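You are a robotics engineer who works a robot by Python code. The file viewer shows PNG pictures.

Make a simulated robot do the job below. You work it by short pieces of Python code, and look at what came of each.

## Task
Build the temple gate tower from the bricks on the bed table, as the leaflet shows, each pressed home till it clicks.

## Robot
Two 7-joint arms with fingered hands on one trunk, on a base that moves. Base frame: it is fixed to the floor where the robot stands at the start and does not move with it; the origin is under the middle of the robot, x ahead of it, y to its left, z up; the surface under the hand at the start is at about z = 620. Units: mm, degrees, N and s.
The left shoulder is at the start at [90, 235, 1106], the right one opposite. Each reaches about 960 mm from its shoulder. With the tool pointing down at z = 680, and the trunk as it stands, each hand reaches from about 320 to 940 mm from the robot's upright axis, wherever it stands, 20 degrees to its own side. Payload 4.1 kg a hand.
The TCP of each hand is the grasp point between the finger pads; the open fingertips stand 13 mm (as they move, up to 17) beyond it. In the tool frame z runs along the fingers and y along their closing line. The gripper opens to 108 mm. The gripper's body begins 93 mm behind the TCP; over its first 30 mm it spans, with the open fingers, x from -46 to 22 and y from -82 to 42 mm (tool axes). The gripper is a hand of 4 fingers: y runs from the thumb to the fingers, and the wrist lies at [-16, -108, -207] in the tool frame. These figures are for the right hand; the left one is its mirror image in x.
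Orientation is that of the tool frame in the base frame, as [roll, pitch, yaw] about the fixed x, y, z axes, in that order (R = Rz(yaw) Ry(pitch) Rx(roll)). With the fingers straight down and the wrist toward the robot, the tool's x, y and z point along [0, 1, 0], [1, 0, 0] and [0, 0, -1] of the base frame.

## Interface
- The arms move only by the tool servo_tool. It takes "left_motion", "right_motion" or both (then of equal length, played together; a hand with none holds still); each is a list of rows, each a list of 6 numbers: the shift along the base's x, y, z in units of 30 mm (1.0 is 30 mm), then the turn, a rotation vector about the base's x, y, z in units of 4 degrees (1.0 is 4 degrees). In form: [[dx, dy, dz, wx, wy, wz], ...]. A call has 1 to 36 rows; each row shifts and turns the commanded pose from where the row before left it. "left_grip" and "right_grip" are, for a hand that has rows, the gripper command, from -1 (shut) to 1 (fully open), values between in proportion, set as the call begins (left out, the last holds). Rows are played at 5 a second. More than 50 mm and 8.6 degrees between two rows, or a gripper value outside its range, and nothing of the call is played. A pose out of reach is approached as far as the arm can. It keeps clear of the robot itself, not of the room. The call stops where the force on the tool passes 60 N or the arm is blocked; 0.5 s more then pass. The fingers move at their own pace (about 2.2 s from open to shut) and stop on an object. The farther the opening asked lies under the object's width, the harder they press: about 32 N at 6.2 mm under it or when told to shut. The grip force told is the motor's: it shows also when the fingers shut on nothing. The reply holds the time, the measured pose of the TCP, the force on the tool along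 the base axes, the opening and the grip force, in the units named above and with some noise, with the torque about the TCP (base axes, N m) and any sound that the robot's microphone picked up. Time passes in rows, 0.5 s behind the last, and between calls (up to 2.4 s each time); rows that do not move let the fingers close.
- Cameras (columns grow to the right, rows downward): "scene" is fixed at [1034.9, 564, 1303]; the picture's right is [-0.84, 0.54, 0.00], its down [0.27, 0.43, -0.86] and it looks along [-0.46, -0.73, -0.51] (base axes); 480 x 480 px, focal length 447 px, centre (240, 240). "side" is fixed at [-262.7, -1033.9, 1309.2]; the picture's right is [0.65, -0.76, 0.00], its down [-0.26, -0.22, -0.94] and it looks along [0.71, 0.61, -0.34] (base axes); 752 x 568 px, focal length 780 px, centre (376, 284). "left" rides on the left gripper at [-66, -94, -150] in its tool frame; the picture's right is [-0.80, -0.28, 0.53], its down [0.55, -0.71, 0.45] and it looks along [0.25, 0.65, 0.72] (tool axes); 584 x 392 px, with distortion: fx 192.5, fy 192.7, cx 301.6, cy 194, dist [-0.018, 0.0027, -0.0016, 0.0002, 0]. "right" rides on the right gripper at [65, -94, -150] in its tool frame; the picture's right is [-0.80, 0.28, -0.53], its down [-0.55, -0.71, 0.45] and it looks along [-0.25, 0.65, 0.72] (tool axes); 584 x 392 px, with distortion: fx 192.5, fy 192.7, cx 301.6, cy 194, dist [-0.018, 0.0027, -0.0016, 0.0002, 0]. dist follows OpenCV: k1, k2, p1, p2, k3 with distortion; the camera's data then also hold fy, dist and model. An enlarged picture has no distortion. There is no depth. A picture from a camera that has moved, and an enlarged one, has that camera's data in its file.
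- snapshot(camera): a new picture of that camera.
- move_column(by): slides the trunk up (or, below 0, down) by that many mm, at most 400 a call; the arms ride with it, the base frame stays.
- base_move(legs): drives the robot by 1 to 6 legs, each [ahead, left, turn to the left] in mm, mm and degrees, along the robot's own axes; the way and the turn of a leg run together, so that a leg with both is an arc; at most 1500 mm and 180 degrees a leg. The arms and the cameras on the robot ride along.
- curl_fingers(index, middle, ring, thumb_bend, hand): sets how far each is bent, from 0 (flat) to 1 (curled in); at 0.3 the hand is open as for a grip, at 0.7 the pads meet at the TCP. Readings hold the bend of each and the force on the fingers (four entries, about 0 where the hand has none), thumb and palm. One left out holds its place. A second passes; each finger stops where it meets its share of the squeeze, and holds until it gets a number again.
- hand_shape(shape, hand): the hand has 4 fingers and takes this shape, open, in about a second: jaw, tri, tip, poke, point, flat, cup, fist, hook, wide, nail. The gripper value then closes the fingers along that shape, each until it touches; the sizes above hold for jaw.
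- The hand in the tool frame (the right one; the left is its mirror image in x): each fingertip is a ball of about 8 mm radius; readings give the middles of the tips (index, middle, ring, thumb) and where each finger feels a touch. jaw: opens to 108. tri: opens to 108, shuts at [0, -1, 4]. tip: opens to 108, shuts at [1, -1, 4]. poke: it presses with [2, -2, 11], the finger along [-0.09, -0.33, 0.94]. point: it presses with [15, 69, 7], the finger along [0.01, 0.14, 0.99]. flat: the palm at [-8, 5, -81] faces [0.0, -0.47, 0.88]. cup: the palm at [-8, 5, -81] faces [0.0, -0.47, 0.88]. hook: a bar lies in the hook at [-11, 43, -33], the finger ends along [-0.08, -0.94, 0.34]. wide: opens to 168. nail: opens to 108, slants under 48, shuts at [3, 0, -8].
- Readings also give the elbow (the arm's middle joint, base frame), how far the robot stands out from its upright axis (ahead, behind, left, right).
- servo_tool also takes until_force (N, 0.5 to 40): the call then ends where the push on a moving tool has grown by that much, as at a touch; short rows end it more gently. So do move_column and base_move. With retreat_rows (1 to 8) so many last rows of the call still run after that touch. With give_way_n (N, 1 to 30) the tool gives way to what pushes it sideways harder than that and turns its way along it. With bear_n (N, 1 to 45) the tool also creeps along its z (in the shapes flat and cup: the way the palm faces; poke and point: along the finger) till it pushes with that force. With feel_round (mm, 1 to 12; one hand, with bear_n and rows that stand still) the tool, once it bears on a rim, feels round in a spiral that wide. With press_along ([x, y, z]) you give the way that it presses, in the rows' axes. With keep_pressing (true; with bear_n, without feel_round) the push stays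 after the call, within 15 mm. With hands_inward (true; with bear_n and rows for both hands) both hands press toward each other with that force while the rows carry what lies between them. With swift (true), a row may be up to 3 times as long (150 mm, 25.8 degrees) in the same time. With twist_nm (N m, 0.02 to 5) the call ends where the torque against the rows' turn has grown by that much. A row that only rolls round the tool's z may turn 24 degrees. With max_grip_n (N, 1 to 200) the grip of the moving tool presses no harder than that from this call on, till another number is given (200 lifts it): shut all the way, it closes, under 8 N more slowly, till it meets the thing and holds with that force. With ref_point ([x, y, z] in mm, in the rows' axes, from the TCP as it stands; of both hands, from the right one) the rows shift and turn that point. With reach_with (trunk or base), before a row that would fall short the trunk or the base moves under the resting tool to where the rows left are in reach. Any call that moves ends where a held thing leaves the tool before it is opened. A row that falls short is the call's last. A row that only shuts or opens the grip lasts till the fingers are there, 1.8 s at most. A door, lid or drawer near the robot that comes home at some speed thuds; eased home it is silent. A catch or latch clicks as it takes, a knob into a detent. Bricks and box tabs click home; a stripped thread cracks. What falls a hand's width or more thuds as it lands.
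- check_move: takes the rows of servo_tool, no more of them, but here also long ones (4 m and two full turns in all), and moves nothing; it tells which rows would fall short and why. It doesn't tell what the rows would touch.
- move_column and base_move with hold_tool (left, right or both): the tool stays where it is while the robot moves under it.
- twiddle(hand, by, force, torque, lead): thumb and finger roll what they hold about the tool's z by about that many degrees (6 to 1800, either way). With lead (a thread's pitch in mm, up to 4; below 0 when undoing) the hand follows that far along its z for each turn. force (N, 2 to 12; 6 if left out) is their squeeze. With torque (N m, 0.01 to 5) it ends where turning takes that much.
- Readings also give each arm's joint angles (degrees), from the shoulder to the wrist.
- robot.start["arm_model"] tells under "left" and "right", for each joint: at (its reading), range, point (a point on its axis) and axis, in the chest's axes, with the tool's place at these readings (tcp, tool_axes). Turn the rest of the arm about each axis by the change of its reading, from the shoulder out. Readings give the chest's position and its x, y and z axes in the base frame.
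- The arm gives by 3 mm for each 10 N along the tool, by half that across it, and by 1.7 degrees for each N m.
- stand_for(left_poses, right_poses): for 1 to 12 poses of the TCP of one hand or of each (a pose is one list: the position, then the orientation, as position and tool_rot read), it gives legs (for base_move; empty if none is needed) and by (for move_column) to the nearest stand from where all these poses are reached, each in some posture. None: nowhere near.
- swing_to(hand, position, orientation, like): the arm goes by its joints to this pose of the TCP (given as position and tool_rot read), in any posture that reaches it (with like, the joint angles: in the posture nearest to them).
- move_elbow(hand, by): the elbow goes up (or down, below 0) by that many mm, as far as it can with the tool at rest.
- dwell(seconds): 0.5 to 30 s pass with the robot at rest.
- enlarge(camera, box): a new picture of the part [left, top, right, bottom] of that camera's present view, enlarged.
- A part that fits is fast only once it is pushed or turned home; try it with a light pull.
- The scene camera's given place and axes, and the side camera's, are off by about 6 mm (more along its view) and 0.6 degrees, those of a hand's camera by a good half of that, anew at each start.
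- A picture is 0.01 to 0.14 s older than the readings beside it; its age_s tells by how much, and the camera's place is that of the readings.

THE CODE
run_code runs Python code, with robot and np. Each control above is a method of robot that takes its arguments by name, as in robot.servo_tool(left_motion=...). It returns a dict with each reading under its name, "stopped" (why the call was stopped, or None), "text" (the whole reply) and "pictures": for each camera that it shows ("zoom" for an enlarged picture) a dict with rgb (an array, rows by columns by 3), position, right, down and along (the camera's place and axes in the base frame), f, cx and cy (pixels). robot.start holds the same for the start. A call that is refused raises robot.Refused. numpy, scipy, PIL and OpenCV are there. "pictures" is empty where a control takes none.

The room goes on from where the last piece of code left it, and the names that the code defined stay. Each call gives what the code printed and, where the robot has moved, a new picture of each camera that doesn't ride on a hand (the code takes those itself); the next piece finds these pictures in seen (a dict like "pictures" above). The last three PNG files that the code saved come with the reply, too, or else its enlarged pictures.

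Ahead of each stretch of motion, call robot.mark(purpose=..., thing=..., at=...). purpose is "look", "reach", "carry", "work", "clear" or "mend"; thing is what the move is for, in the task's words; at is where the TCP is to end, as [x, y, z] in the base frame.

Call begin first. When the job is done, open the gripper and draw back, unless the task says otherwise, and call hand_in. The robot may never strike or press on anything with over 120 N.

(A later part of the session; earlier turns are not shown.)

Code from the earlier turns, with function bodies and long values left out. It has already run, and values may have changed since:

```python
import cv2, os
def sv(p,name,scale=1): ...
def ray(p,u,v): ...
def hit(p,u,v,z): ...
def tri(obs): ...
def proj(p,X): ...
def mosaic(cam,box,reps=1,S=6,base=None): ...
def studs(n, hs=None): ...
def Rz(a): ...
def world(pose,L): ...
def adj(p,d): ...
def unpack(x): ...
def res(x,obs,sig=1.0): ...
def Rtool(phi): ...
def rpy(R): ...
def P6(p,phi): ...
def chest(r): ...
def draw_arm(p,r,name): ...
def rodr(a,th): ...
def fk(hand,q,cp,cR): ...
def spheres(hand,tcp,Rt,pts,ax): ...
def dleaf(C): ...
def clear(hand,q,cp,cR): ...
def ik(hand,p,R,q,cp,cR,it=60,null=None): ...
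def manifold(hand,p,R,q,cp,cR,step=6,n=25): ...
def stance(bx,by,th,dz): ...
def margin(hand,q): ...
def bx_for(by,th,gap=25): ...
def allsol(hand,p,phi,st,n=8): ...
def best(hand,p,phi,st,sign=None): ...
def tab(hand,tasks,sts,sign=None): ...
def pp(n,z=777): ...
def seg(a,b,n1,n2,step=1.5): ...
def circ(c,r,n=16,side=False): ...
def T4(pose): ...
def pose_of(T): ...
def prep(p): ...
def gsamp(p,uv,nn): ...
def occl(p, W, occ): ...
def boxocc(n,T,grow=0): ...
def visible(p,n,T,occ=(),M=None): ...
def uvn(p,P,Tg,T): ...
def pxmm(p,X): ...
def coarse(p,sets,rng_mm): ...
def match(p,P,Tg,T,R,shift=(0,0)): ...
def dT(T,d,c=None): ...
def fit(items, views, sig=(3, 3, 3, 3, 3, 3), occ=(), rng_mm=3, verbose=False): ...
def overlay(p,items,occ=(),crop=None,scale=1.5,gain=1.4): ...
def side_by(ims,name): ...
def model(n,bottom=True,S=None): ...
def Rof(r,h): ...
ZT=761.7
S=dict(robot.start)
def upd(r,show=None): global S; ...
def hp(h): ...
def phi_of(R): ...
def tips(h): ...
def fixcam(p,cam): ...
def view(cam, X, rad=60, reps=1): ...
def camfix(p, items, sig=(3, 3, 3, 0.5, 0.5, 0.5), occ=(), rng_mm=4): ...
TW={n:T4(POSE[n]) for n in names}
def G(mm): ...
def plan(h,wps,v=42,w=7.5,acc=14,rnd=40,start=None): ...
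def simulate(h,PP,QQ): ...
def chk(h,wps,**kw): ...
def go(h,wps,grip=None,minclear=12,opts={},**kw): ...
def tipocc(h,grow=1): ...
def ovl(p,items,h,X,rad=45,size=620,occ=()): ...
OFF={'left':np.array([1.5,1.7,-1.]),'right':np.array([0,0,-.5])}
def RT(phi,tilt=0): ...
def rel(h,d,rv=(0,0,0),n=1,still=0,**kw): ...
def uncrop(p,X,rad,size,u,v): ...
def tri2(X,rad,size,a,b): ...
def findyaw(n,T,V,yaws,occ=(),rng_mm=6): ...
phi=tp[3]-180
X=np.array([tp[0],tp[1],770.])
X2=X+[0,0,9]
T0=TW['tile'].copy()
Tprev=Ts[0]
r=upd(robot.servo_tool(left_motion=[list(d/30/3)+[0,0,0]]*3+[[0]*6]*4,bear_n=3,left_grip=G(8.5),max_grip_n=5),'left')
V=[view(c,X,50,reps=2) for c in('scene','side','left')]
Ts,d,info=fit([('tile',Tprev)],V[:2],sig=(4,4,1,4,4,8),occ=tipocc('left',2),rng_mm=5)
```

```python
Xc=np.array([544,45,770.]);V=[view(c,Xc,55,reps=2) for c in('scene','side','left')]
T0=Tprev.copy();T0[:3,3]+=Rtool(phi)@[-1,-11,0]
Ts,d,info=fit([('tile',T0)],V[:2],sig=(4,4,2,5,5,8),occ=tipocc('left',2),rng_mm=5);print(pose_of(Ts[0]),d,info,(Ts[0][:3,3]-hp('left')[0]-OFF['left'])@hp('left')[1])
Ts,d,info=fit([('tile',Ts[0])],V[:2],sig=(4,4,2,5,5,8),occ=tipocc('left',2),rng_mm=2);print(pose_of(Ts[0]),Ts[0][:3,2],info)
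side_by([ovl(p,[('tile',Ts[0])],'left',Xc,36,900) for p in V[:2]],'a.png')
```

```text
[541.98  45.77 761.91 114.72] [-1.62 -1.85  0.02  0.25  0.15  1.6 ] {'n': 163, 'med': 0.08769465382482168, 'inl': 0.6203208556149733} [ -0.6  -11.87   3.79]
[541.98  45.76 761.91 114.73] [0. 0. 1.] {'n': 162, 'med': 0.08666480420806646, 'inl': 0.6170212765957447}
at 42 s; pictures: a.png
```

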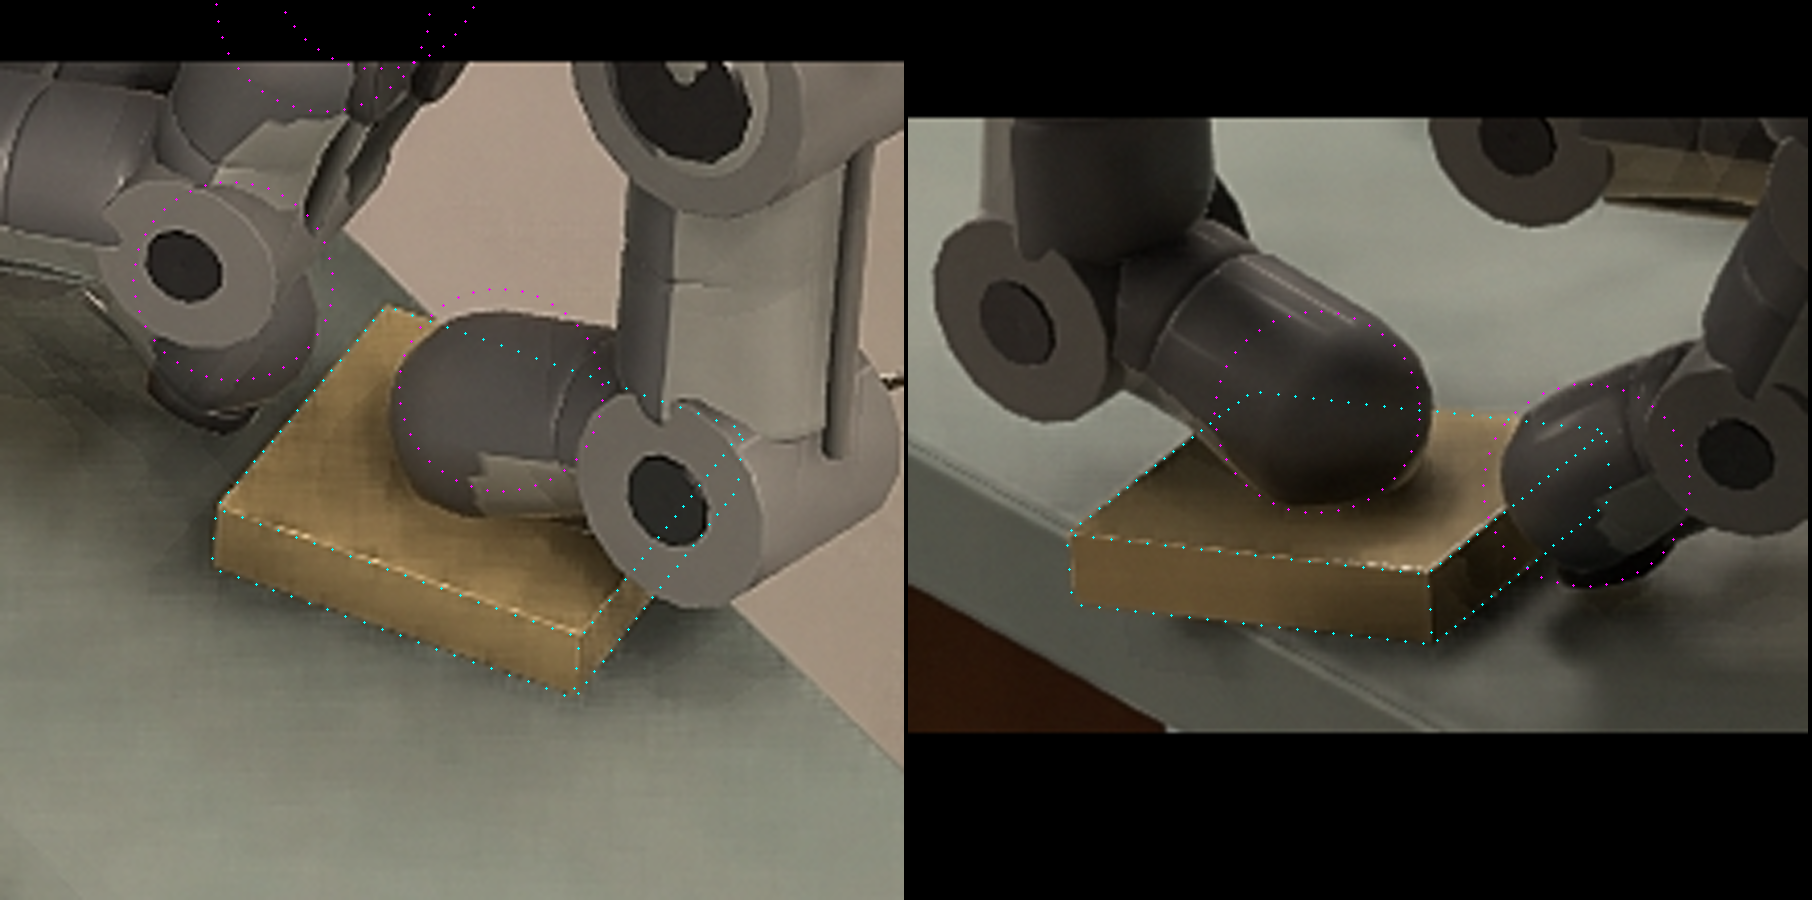

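```python
Tprev=Ts[0]
print(tri2(Xc,36,900,(488,415),(1332-908,415)),tri2((549.39,30.6,770),32,620,(465,342),(169,258)))
robot.mark(purpose='mend',thing='tan tile',at=[545,33,775])
r=rel('left',[0,0,9],n=4);print(S['left_fingertips'],S['left_finger forces'],r.get('left_touch'))
V=[view(c,Xc,55,reps=2) for c in('scene','side','left')]
side_by([ovl(p,[('tile',Tprev)],None,Xc,36,620) for p in V],'a.png')
```

```text
(array([542.16,  46.15, 773.48]), np.float64(0.06)) (array([543.34,  46.41, 773.52]), np.float64(0.16))
t 42.7 left p [544.3, 33.3, 775.6] rot [179.9, 0.1, 21.0] F [0.0, -0.3, -0.5] gap 8.6 gf 0.1 | stop: None | left joints allow a turn about the tool's z of: [250.0, -120.0]
[[-2.8, 11.2, -6.6], [8.7, -3.8, -51.1], [27.1, -8.7, -59.8], [-0.5, -13.1, -8.6]] [0.0, 0.1, 0.0, 0.0, 0.0, 0.0] None
at 43 s; pictures: scene, side, a.png
```

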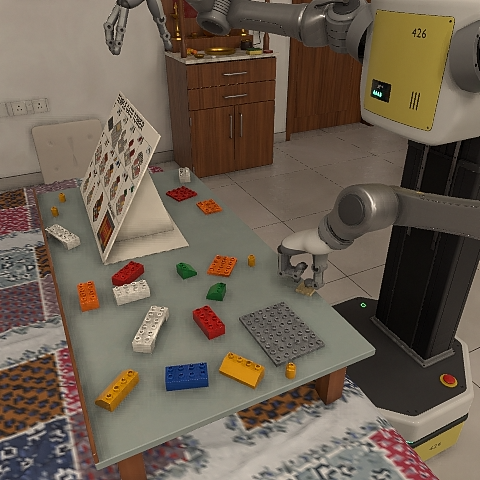

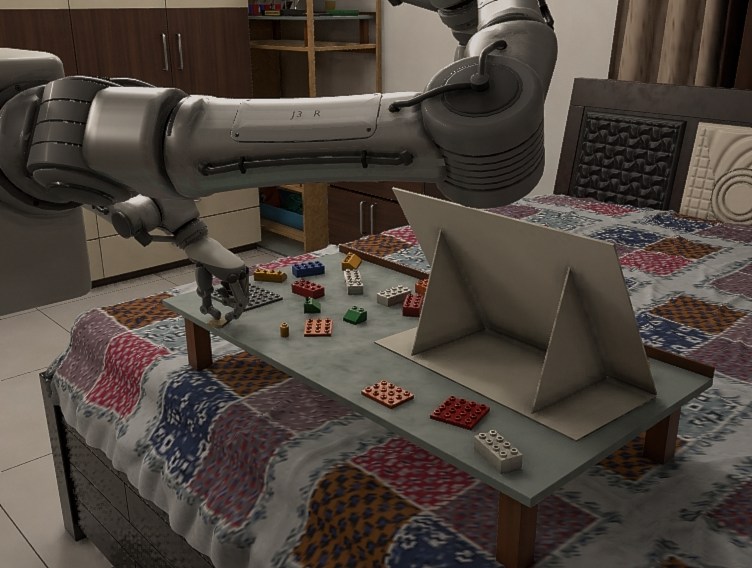

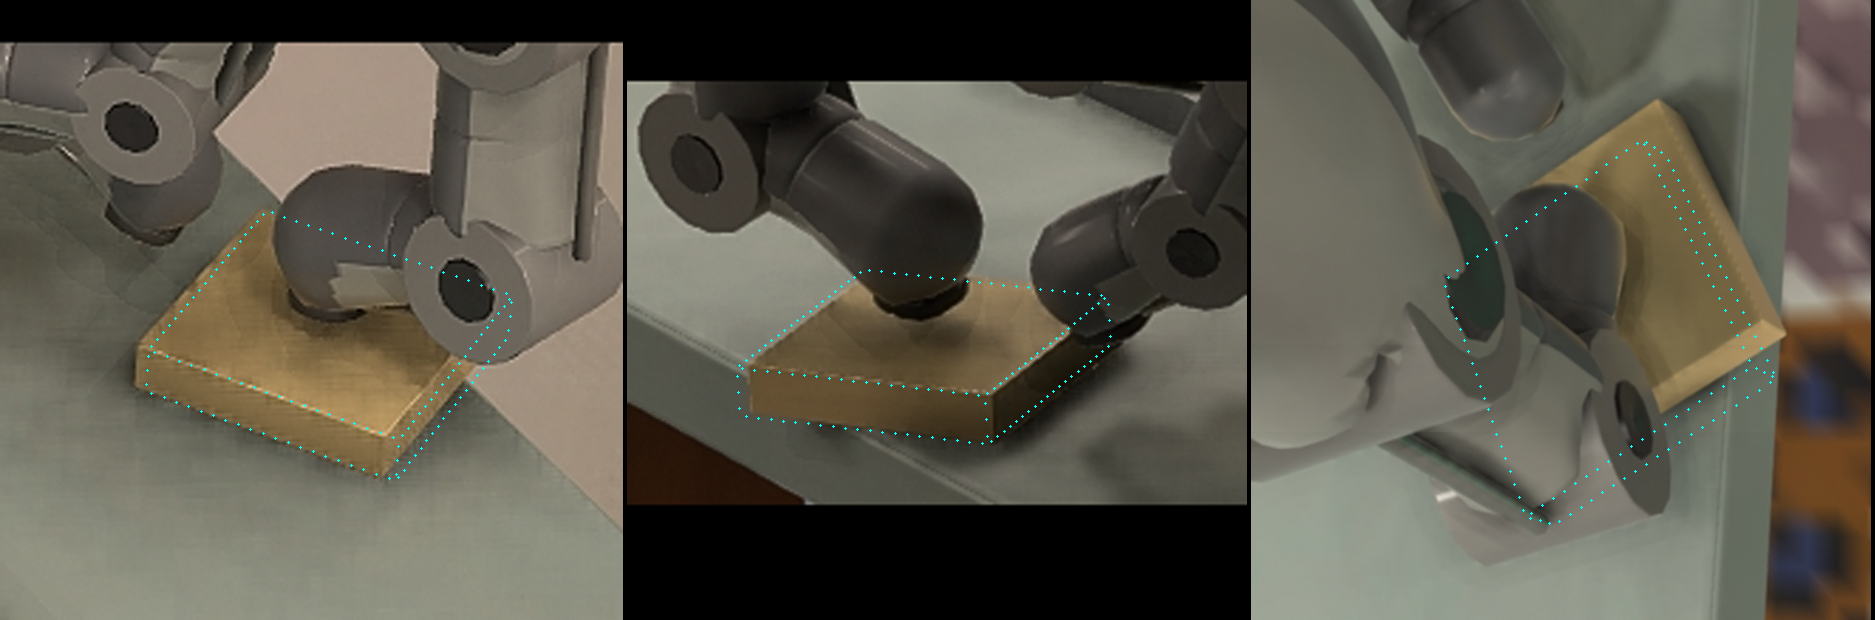

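```python
Ts,d,info=fit([('tile',Tprev)],V[:2],sig=(4,4,.01,.01,.01,8),occ=tipocc('left',2),rng_mm=4);T=TW['tile']=Ts[0];tp=pose_of(T);print(tp,info)
phi=tp[3]-90;TILT=8.4
R=RT(phi,TILT)
OFF['left']=np.array([2.2,1.5,-.6])
mid=np.array([0,0,3.6])   # middle between the tips, tool frame
c=np.array([tp[0],tp[1],ZT+7.5])+Rtool(phi)@[0,-1.5,0]
tgt=c-R@mid-OFF['left'];print(tgt)
chk('left',[((545,36,800),RT(-55)),(tgt+[0,0,28],R),(tgt,R)])
```

```text
[542.7   44.84 761.92 113.48] {'n': 196, 'med': 0.09089383016565276, 'inl': 0.6713615023474179}
[538.64  42.53 773.36]
16 rows {'clear': -32, 'margin': 2, 'ok': False, 'other': 354, 'q': array([   8.,   23.,  -53.,  128.,  -27., -109.,   77.])}
every row is in reach
left fingertips at the last pose, as now bent (base frame): [[550.0, 45.0, 780.0], [525.0, 46.0, 822.0], [513.0, 61.0, 830.0], [526.0, 36.0, 779.0]]
at 43 s; pictures: scene, side
```

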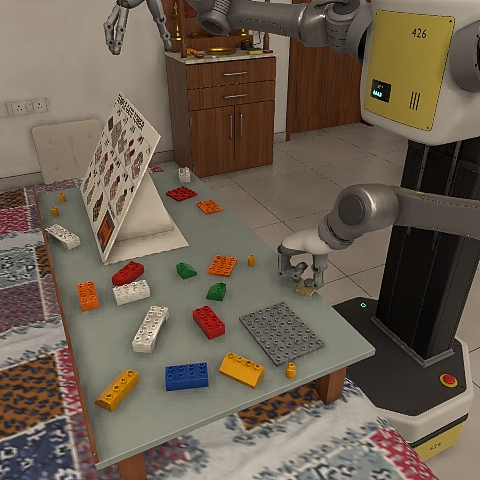

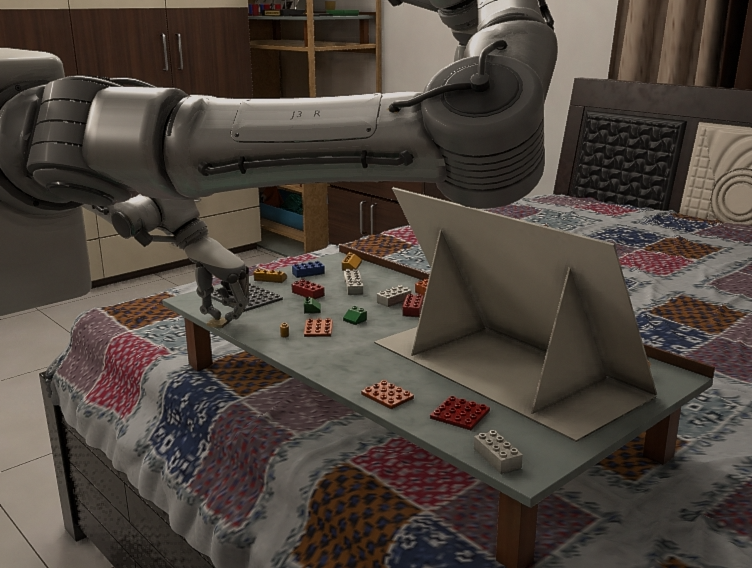

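```python
TOWER=[ZT+12]
def clear(hand,q,cp,cR):
    C,r=spheres(hand,*fk(hand,q,cp,cR));d=dleaf(C)-r
    Xp=C@Rz(-6.7);lo=np.array([520,-605,600]);hi=np.array([985,305,ZT+25])
    d2=(np.linalg.norm(Xp-np.clip(Xp,lo,hi),axis=1)-r)[:22]
    L=(C-TW['base'][:3,3])@TW['base'][:3,:3];d3=(np.linalg.norm(L-np.clip(L,[-64,-32,0],[64,32,TOWER[0]-ZT]),axis=1)-r)[:22]
    return min(d.min(),d2.min(),d3.min())
robot.mark(purpose='mend',thing='tan tile',at=list(tgt))
r=go('left',[((545,36,800),RT(-58)),(tgt+[0,0,38],RT(-12,5))],opts=dict(max_grip_n=200),grip=40,rnd=15);print(S['left_elbow'])
upd(robot.hand_shape(shape='tri',hand='left'),'left')
chk('left',[(tgt+[0,0,20],R),(tgt,R)])
```

```text
t 45.4 left p [540.2, 41.7, 809.7] rot [175.0, -0.2, 78.1] F [0.3, 0.7, -0.4] gap 39.3 gf 0.0 | stop: None | left joints allow a turn about the tool's z of: [310.0, -30.0]
   err [-1.56  0.83  1.66] q [19.6, 50.1, -60.7, 142.5, -0.2, -88.5, 72.8] clear 152
[336.6, 403.5, 931.2]
t 46.3 left p [540.2, 41.6, 809.9] rot [175.0, -0.2, 78.0] F [-0.9, 0.4, 0.5] gap 102.3 gf 0.0 | stop: None | 
8 rows {'clear': 115, 'margin': 2, 'ok': False, 'other': 361, 'q': array([  11.,   27.,  -57.,  129.,  -23., -111.,   83.])}
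every row is in reach
left fingertips at the last pose, as now bent (base frame): [[597.0, 60.0, 778.0], [586.0, 76.0, 778.0], [512.0, 62.0, 832.0], [481.0, 27.0, 763.0]]
at 46 s; pictures: scene, side
```

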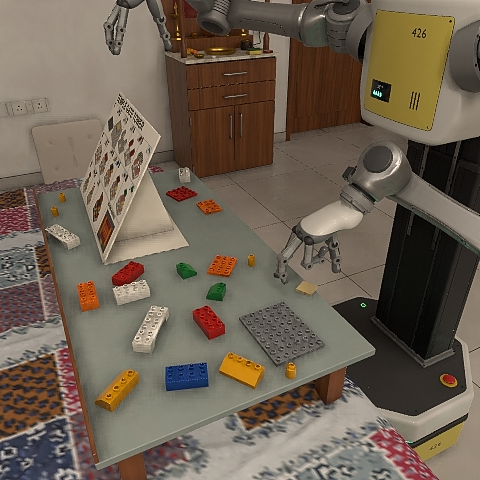

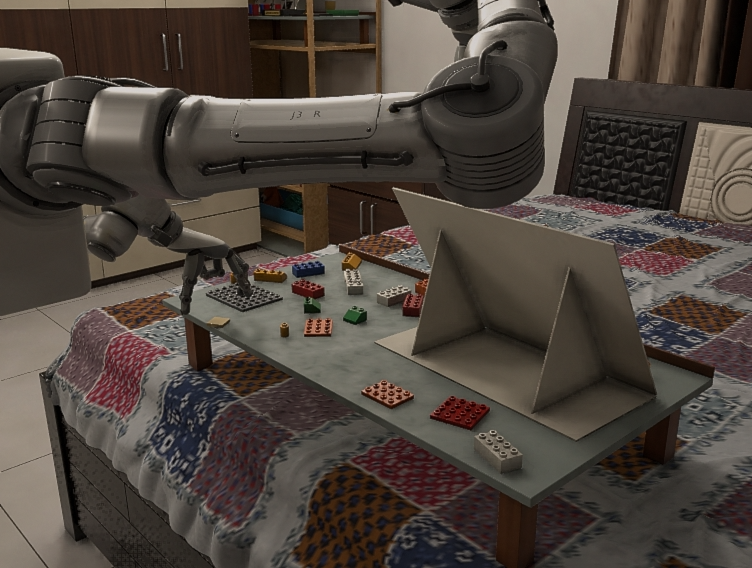

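```python
r=go('left',[(tgt+[0,0,22],R),(tgt+[0,0,9],R)],grip=43,w=6,rnd=8);print(S['left_elbow'],S['left_fingertips'])
Xc=np.array([tp[0],tp[1],772.]);V=[view(c,Xc,65) for c in('scene','side','left')]
side_by([ovl(p,[('tile',T)],'left',Xc,45,620) for p in V],'a.png')
```

```text
t 49.0 left p [537.7, 42.6, 783.7] rot [171.8, -0.1, 113.5] F [0.8, -0.9, 0.8] gap 42.9 gf 0.0 | stop: None | left joints allow a turn about the tool's z of: [350.0, -40.0]
   err [ 0.94 -0.07 -1.34] q [12.8, 27.7, -57.5, 131.0, -22.1, -113.5, 83.5] clear 129
[293.0, 287.5, 836.2] [[-9.3, 29.3, 5.1], [10.0, 29.6, 3.9], [26.6, -8.7, -58.5], [2.6, -29.3, 3.4]]
at 49 s; pictures: scene, side, a.png
```

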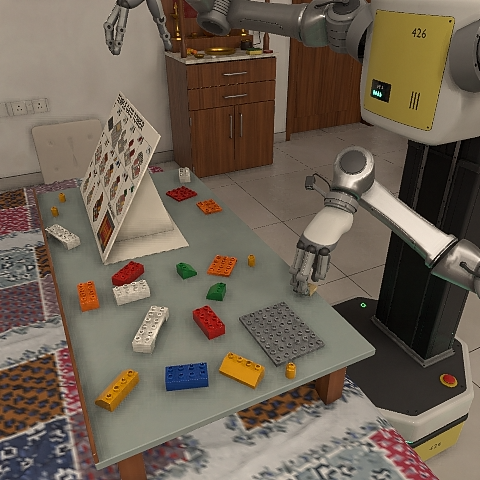

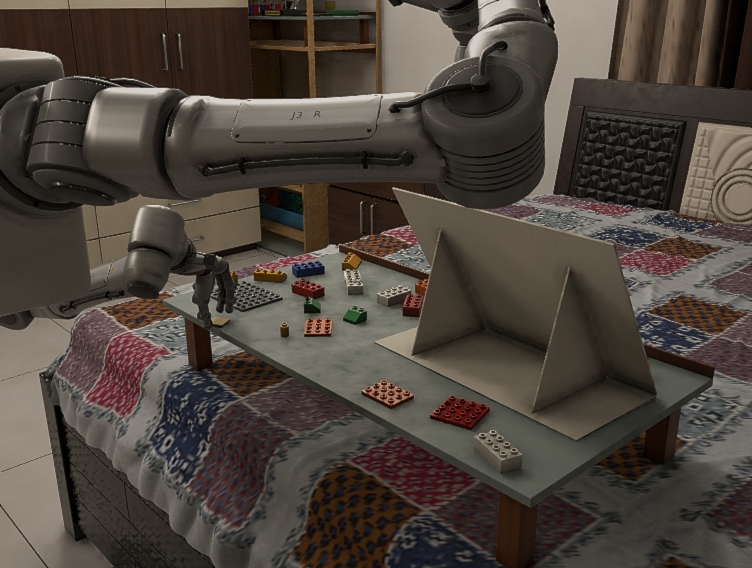

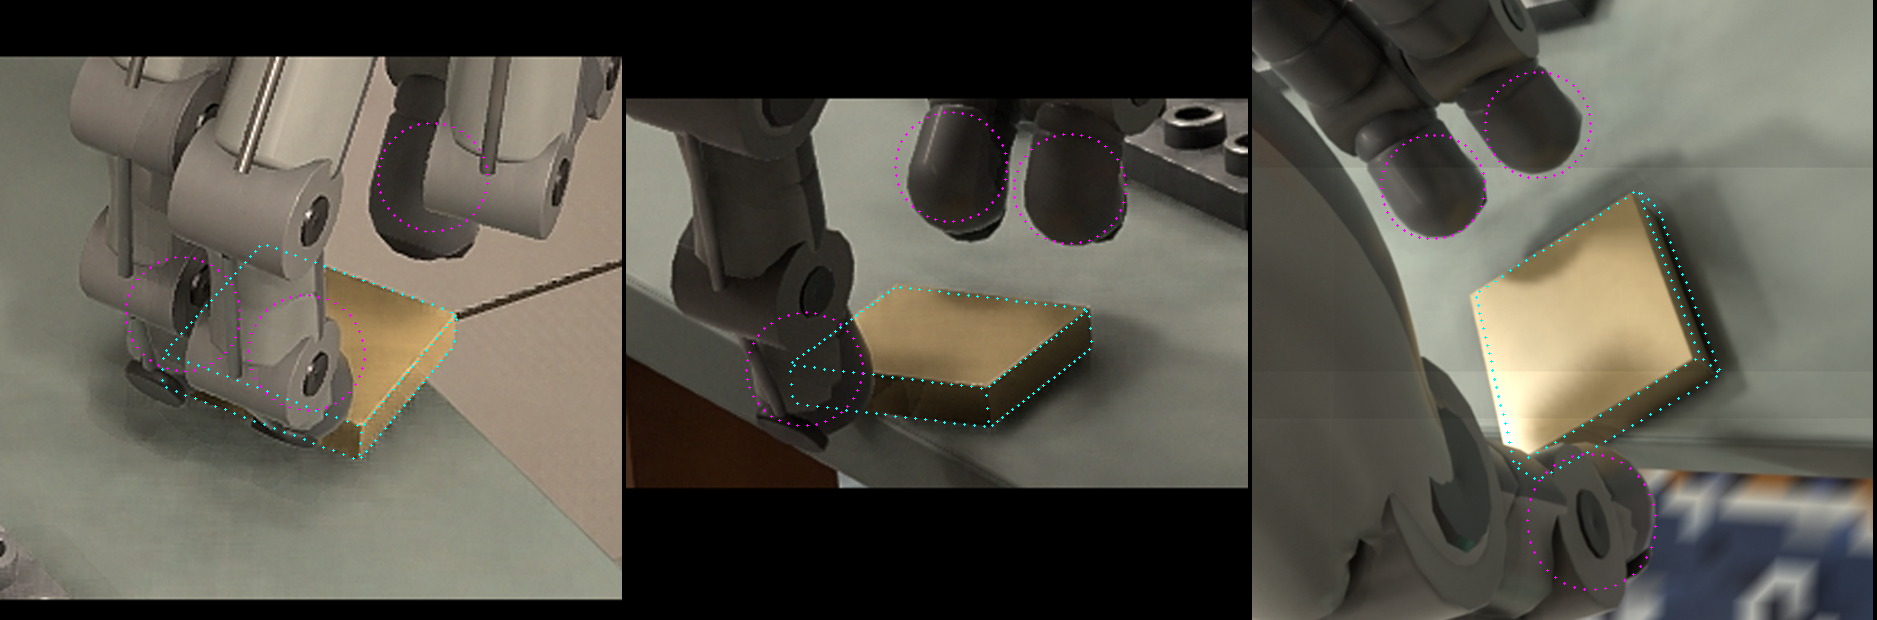

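```python
r=go('left',[(tgt+[0,0,1.5],R)],v=4,acc=3)
r=upd(robot.servo_tool(left_motion=[[0]*6]*7,bear_n=1.5),'left');print(S['left_fingertips'],S['left_moment'],S['left_mean force'],tips('left')[:,2]-ZT)
V=[view(c,Xc,65) for c in('scene','side','left')]
side_by([ovl(p,[('tile',T)],'left',Xc,45,620) for p in V],'a.png')
```

```text
t 50.1 left p [537.3, 43.9, 774.1] rot [171.9, -0.1, 113.5] F [0.2, 0.2, 0.6] gap 42.9 gf 0.0 | stop: None | left joints allow a turn about the tool's z of: [350.0, -40.0]
   err [ 1.34 -1.37  0.76] q [8.2, 23.7, -52.9, 128.9, -26.3, -109.5, 77.4] clear 120
t 52.0 left p [538.6, 44.1, 773.6] rot [171.5, -0.1, 113.5] F [0.9, -1.4, 2.9] gap 43.0 gf 0.1 | stop: None | left joints allow a turn about the tool's z of: [350.0, -40.0]
[[-9.3, 29.3, 5.1], [10.0, 29.6, 3.9], [26.6, -8.7, -58.5], [2.6, -29.3, 3.4]] [0.06, -0.08, -0.06] [0.41, 0.04, 1.4] [11.17 12.44 68.52  4.21]
at 52 s; pictures: scene, side, a.png
```

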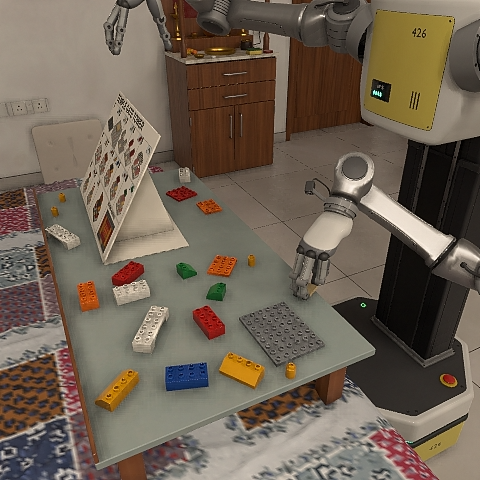

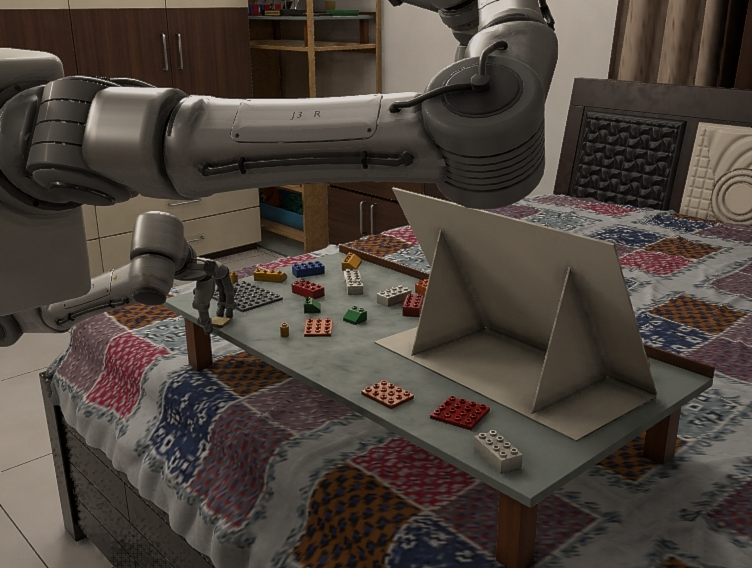

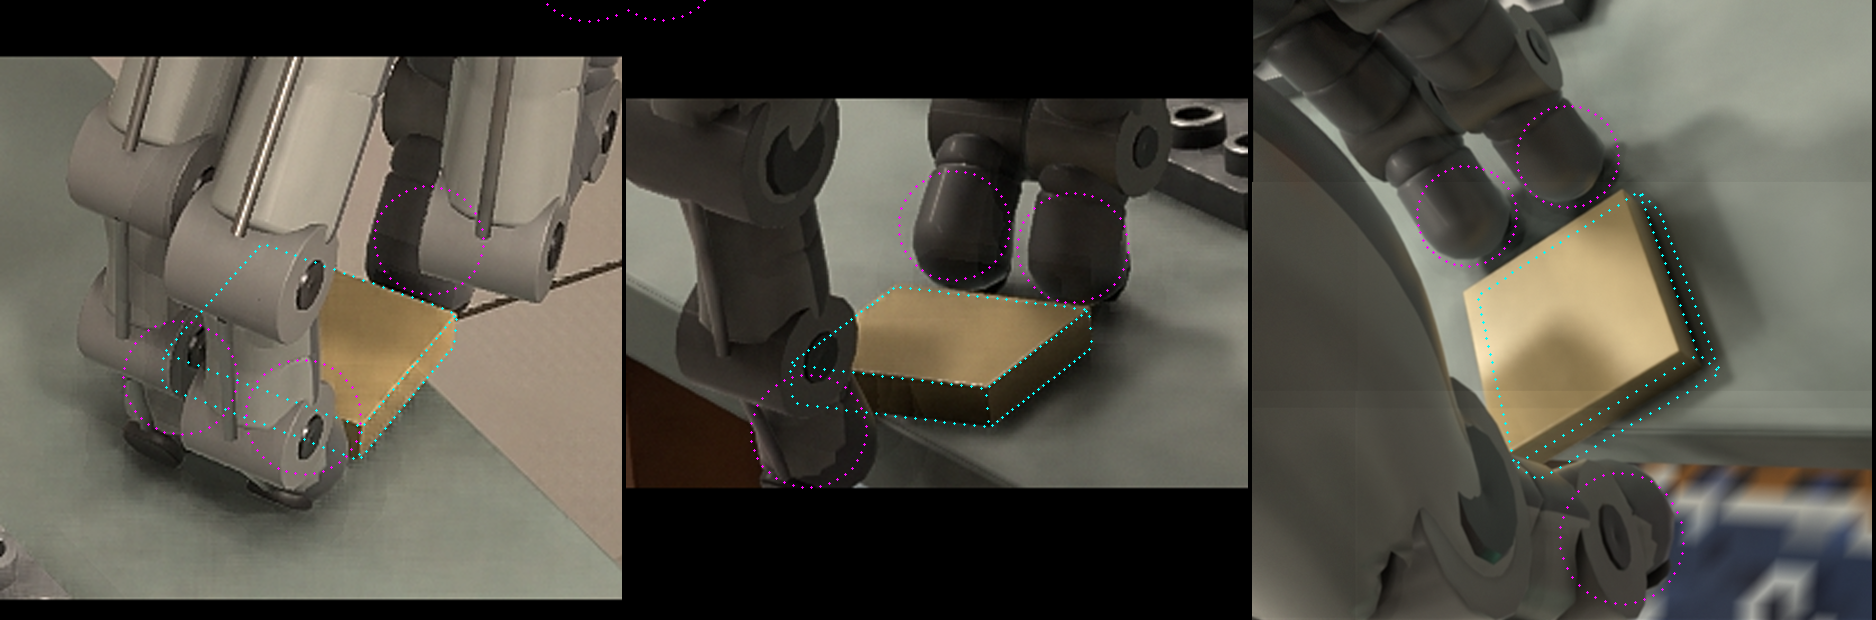

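```python
d=Rtool(phi)@[-1.5,-1.5,0]+[0,0,.3]
r=upd(robot.servo_tool(left_motion=[list(d/30)+[0,0,0]]+[[0]*6]*6,left_grip=G(24),max_grip_n=5),'left');print(S['left_fingertips'],S['left_moment'],S['left_finger forces'],r.get('left_touch'),S['left_mean force'])
V=[view(c,Xc,60) for c in('scene','side','left')]
Ts,d,info=fit([('tile',T)],V[:2],sig=(4,4,2,5,5,8),occ=tipocc('left',2),rng_mm=4);print(d,info)
side_by([ovl(p,[],None,Xc,36,620) for p in V],'a.png')
```

```text
t 53.8 left p [535.5, 42.1, 776.1] rot [171.2, 0.3, 113.4] F [-2.2, 2.8, 11.5] gap 24.9 gf 4.6 | stop: None | left joints allow a turn about the tool's z of: [350.0, -40.0]
[[-9.2, 18.2, 4.1], [10.1, 18.6, 4.2], [26.9, -6.6, -60.7], [0.3, -19.0, 1.5]] [0.07, 0.02, -0.04] [0.0, 0.0, 0.1, 0.0, 0.1, 0.1] None [-0.56, 0.98, 5.53]
[-0.44  0.14  0.05 -0.36 -0.24 -0.24] {'n': 115, 'med': 0.07926483070858013, 'inl': 0.72}
at 54 s; pictures: scene, side, a.png
```

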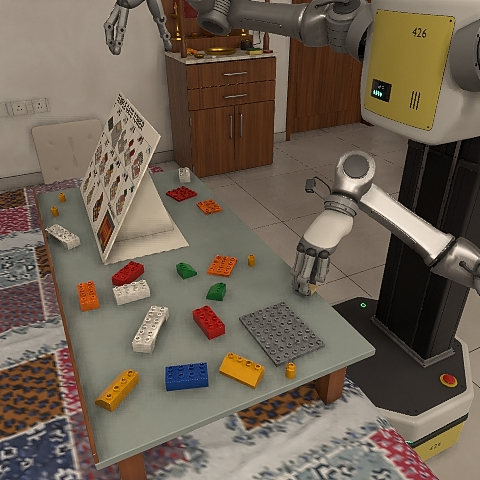

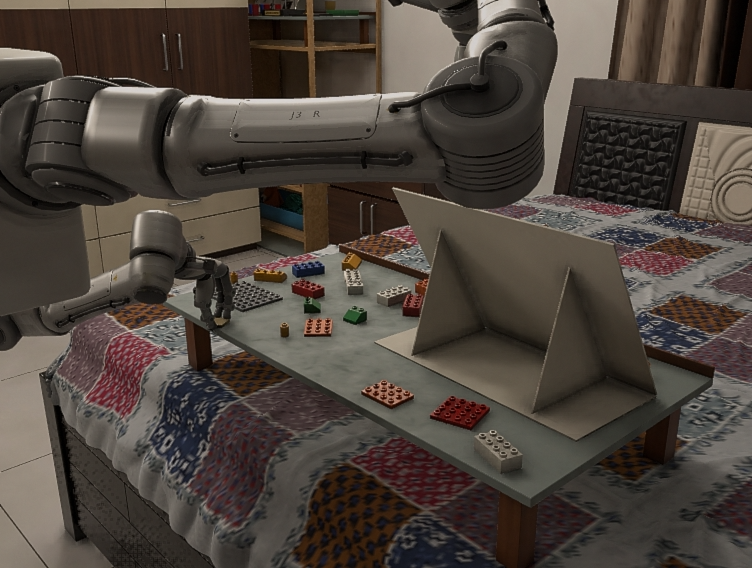

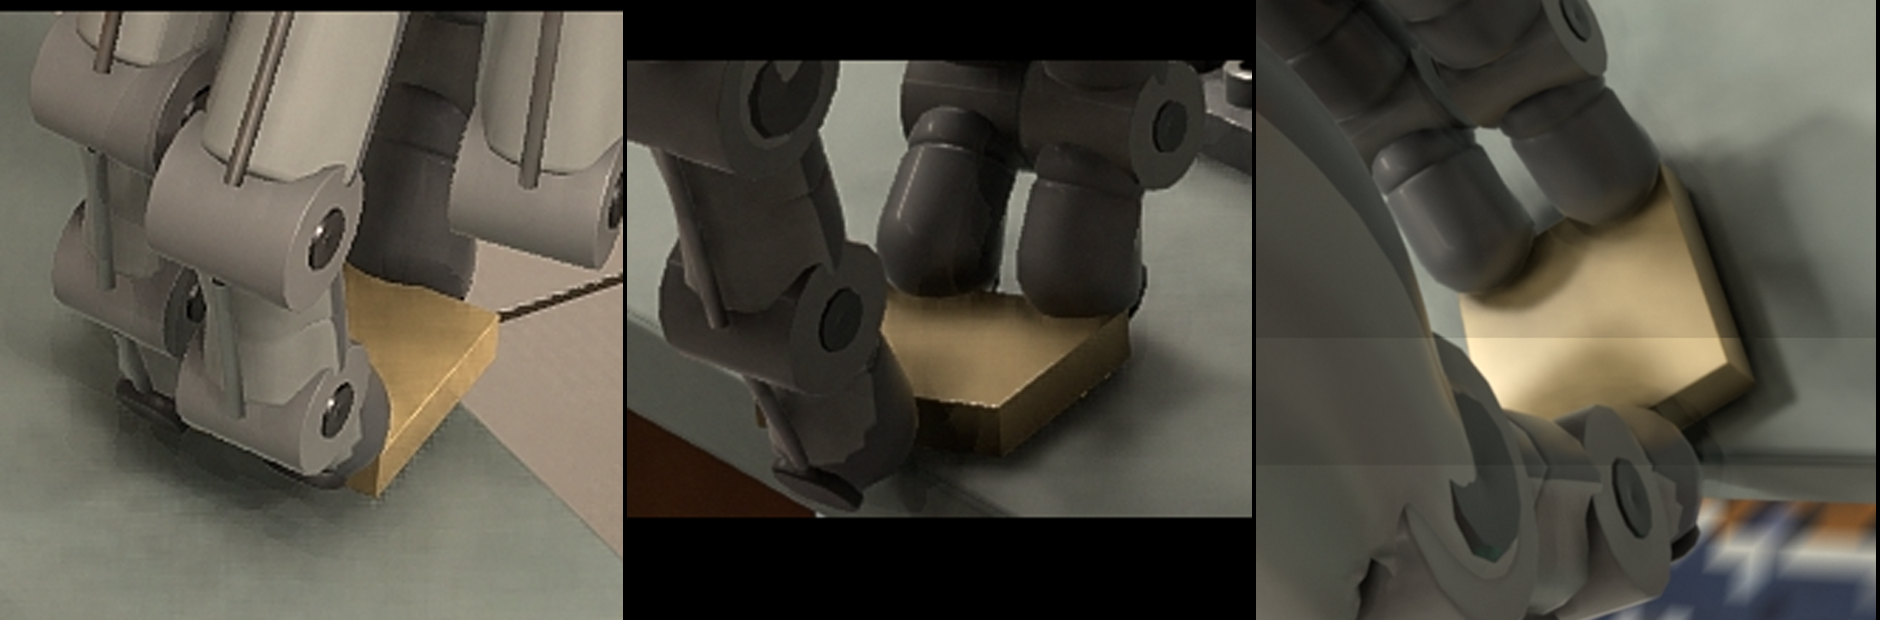

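```python
V=[view(c,Xc,60,reps=3) for c in('scene','side','left')]
vl,d,info=camfix(V[2],[('tile',Ts[0])],sig=(3,3,3,.1,.1,.1),occ=tipocc('left',2));print(d,info)
def mark3(p,im,X,rad,size,P,col):
    u0,v0=proj(p,X)[0];s=rad*pxmm(p,X);x0,y0=int(u0-s),int(v0-s);sc=size/(int(v0+s)-y0)
    for u,v in (proj(p,P)-[x0,y0]+.5)*sc-.5: cv2.circle(im,(int(round(u)),int(round(v))),1,col,-1)
E=np.array([[499.66+(y+209.9)*.1174,y,ZT] for y in np.arange(0,90,1.)])
ims=[]
for p in(V[0],V[1],vl):
    im=overlay(p,[('tile',Ts[0])],crop=(Xc,34,900),gain=2.2);mark3(p,im,Xc,34,900,E,(255,255,0));ims.append(im)
side_by(ims[:2],'a.png');side_by(ims[2:],'b.png')
```

```text
[ 0.57 -0.05  1.07 -0.   -0.    0.  ] {'n': 50, 'med': 0.07037809447295677, 'inl': 0.9056603773584906}
at 54 s; pictures: a.png, b.png
```

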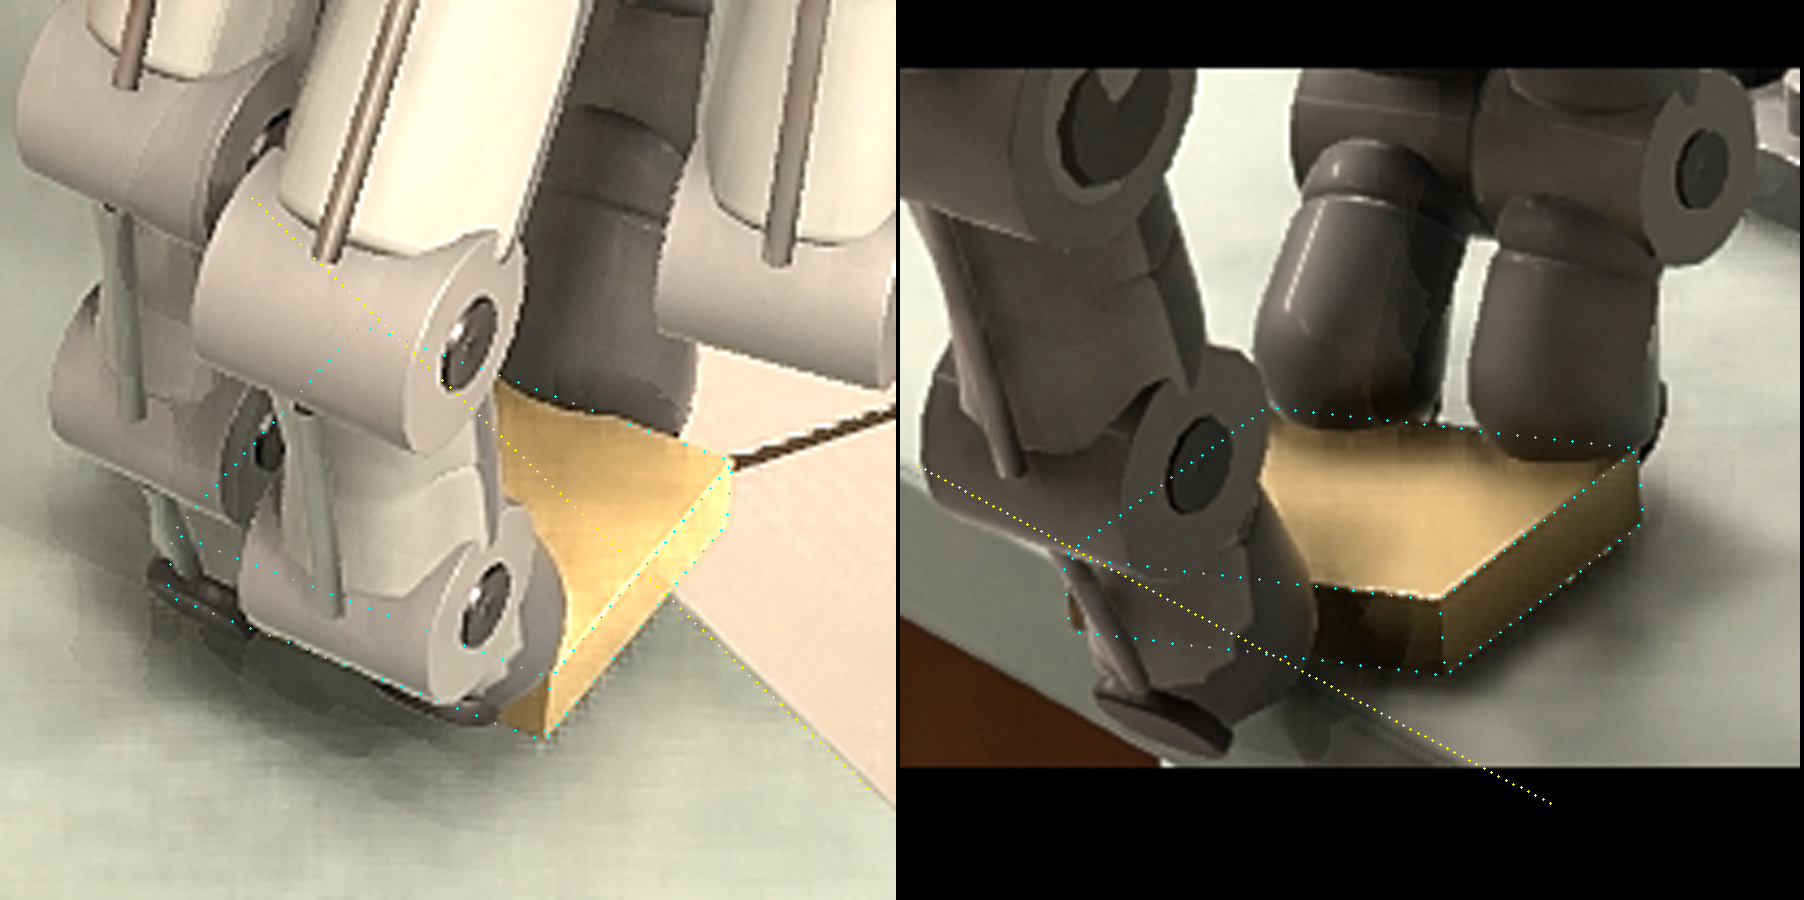

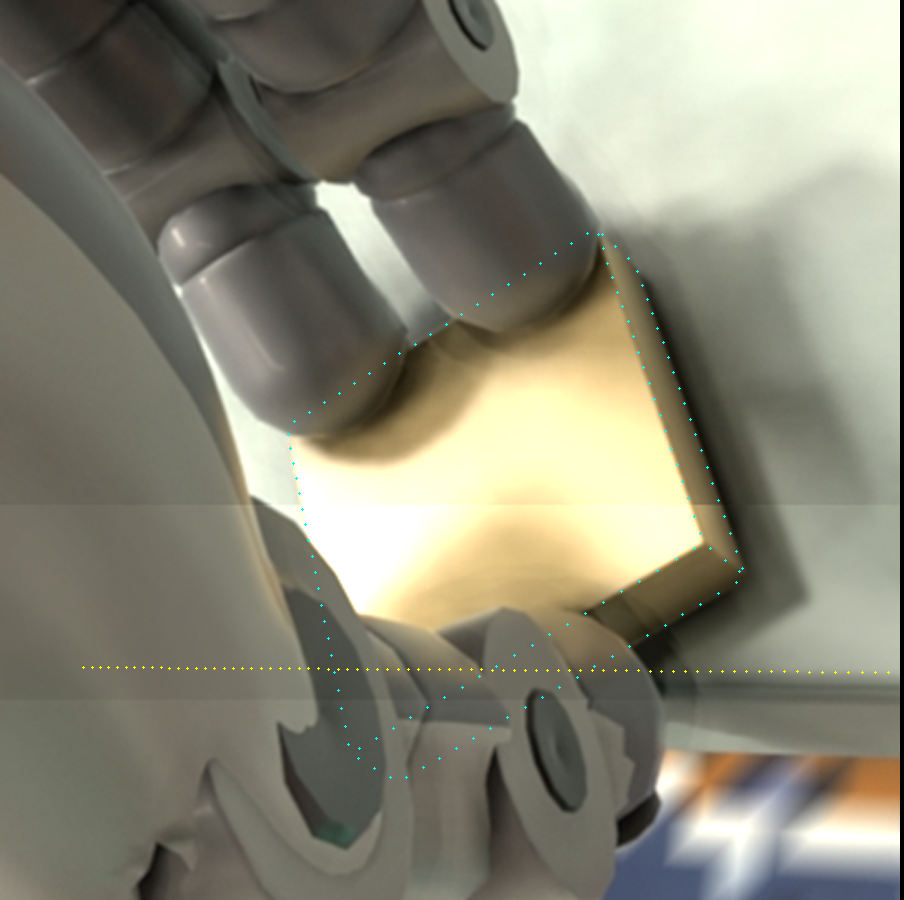

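```python
T=TW['tile']=Ts[0];tp=pose_of(T);TILT=11.5;R=RT(phi,TILT)
c=np.array([tp[0],tp[1],0])+Rtool(phi)@[0,-3,0]
OFF['left']=np.array([1.6,1.3,-.6])
tgt=c-R@mid-OFF['left'];tgt[2]=773.2;print(tgt)
p,_=hp('left')
chk('left',[(p+[0,0,1],None),(tgt+[0,0,3],R),(tgt,R)],v=3,w=1.5,acc=2)
r=go('left',[(p+[0,0,.5],None),(tgt+[0,0,2.5],R),(tgt,R)],grip=44,v=3,w=1.5,acc=2,rnd=1,opts=dict(max_grip_n=200));print(S['left_fingertips'],S['left_moment'])
V=[view(c,Xc,60) for c in('scene','side','left')]
Ts,d,info=fit([('tile',T)],V[:2],sig=(4,4,2,5,5,8),occ=tipocc('left',2),rng_mm=4);print(d,info)
side_by([ovl(p,[('tile',Ts[0])],None,Xc,40,620) for p in V],'a.png')
```

```text
[537.26  42.19 773.2 ]
5 rows {'clear': 115, 'margin': 6, 'ok': True, 'other': 366, 'q': array([   7.,   23.,  -54.,  127.,  -31., -107.,   77.])}
every row is in reach
left fingertips at the last pose, as now bent (base frame): [[560.0, 41.0, 769.0], [554.0, 58.0, 770.0], [512.0, 59.0, 828.0], [522.0, 36.0, 764.0]]
t 55.8 left p [539.2, 40.2, 770.4] rot [168.4, -0.2, 113.5] F [-0.2, 0.5, 3.6] gap 44.5 gf 0.1 | stop: None | left joints allow a turn about the tool's z of: [350.0, -40.0]
   err [-1.94  1.99  2.8 ] q [3.2, 18.3, -49.3, 126.1, -35.1, -103.6, 70.8] clear 114
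[[-9.8, 29.0, 3.6], [9.0, 30.8, 4.5], [26.9, -8.3, -60.1], [2.9, -29.9, 3.1]] [0.09, -0.14, 0.0]
[-0.35 -1.74  0.14  0.8  -0.02  2.1 ] {'n': 148, 'med': 0.07756509539607154, 'inl': 0.8513513513513513}
at 56 s; pictures: scene, side, a.png
```

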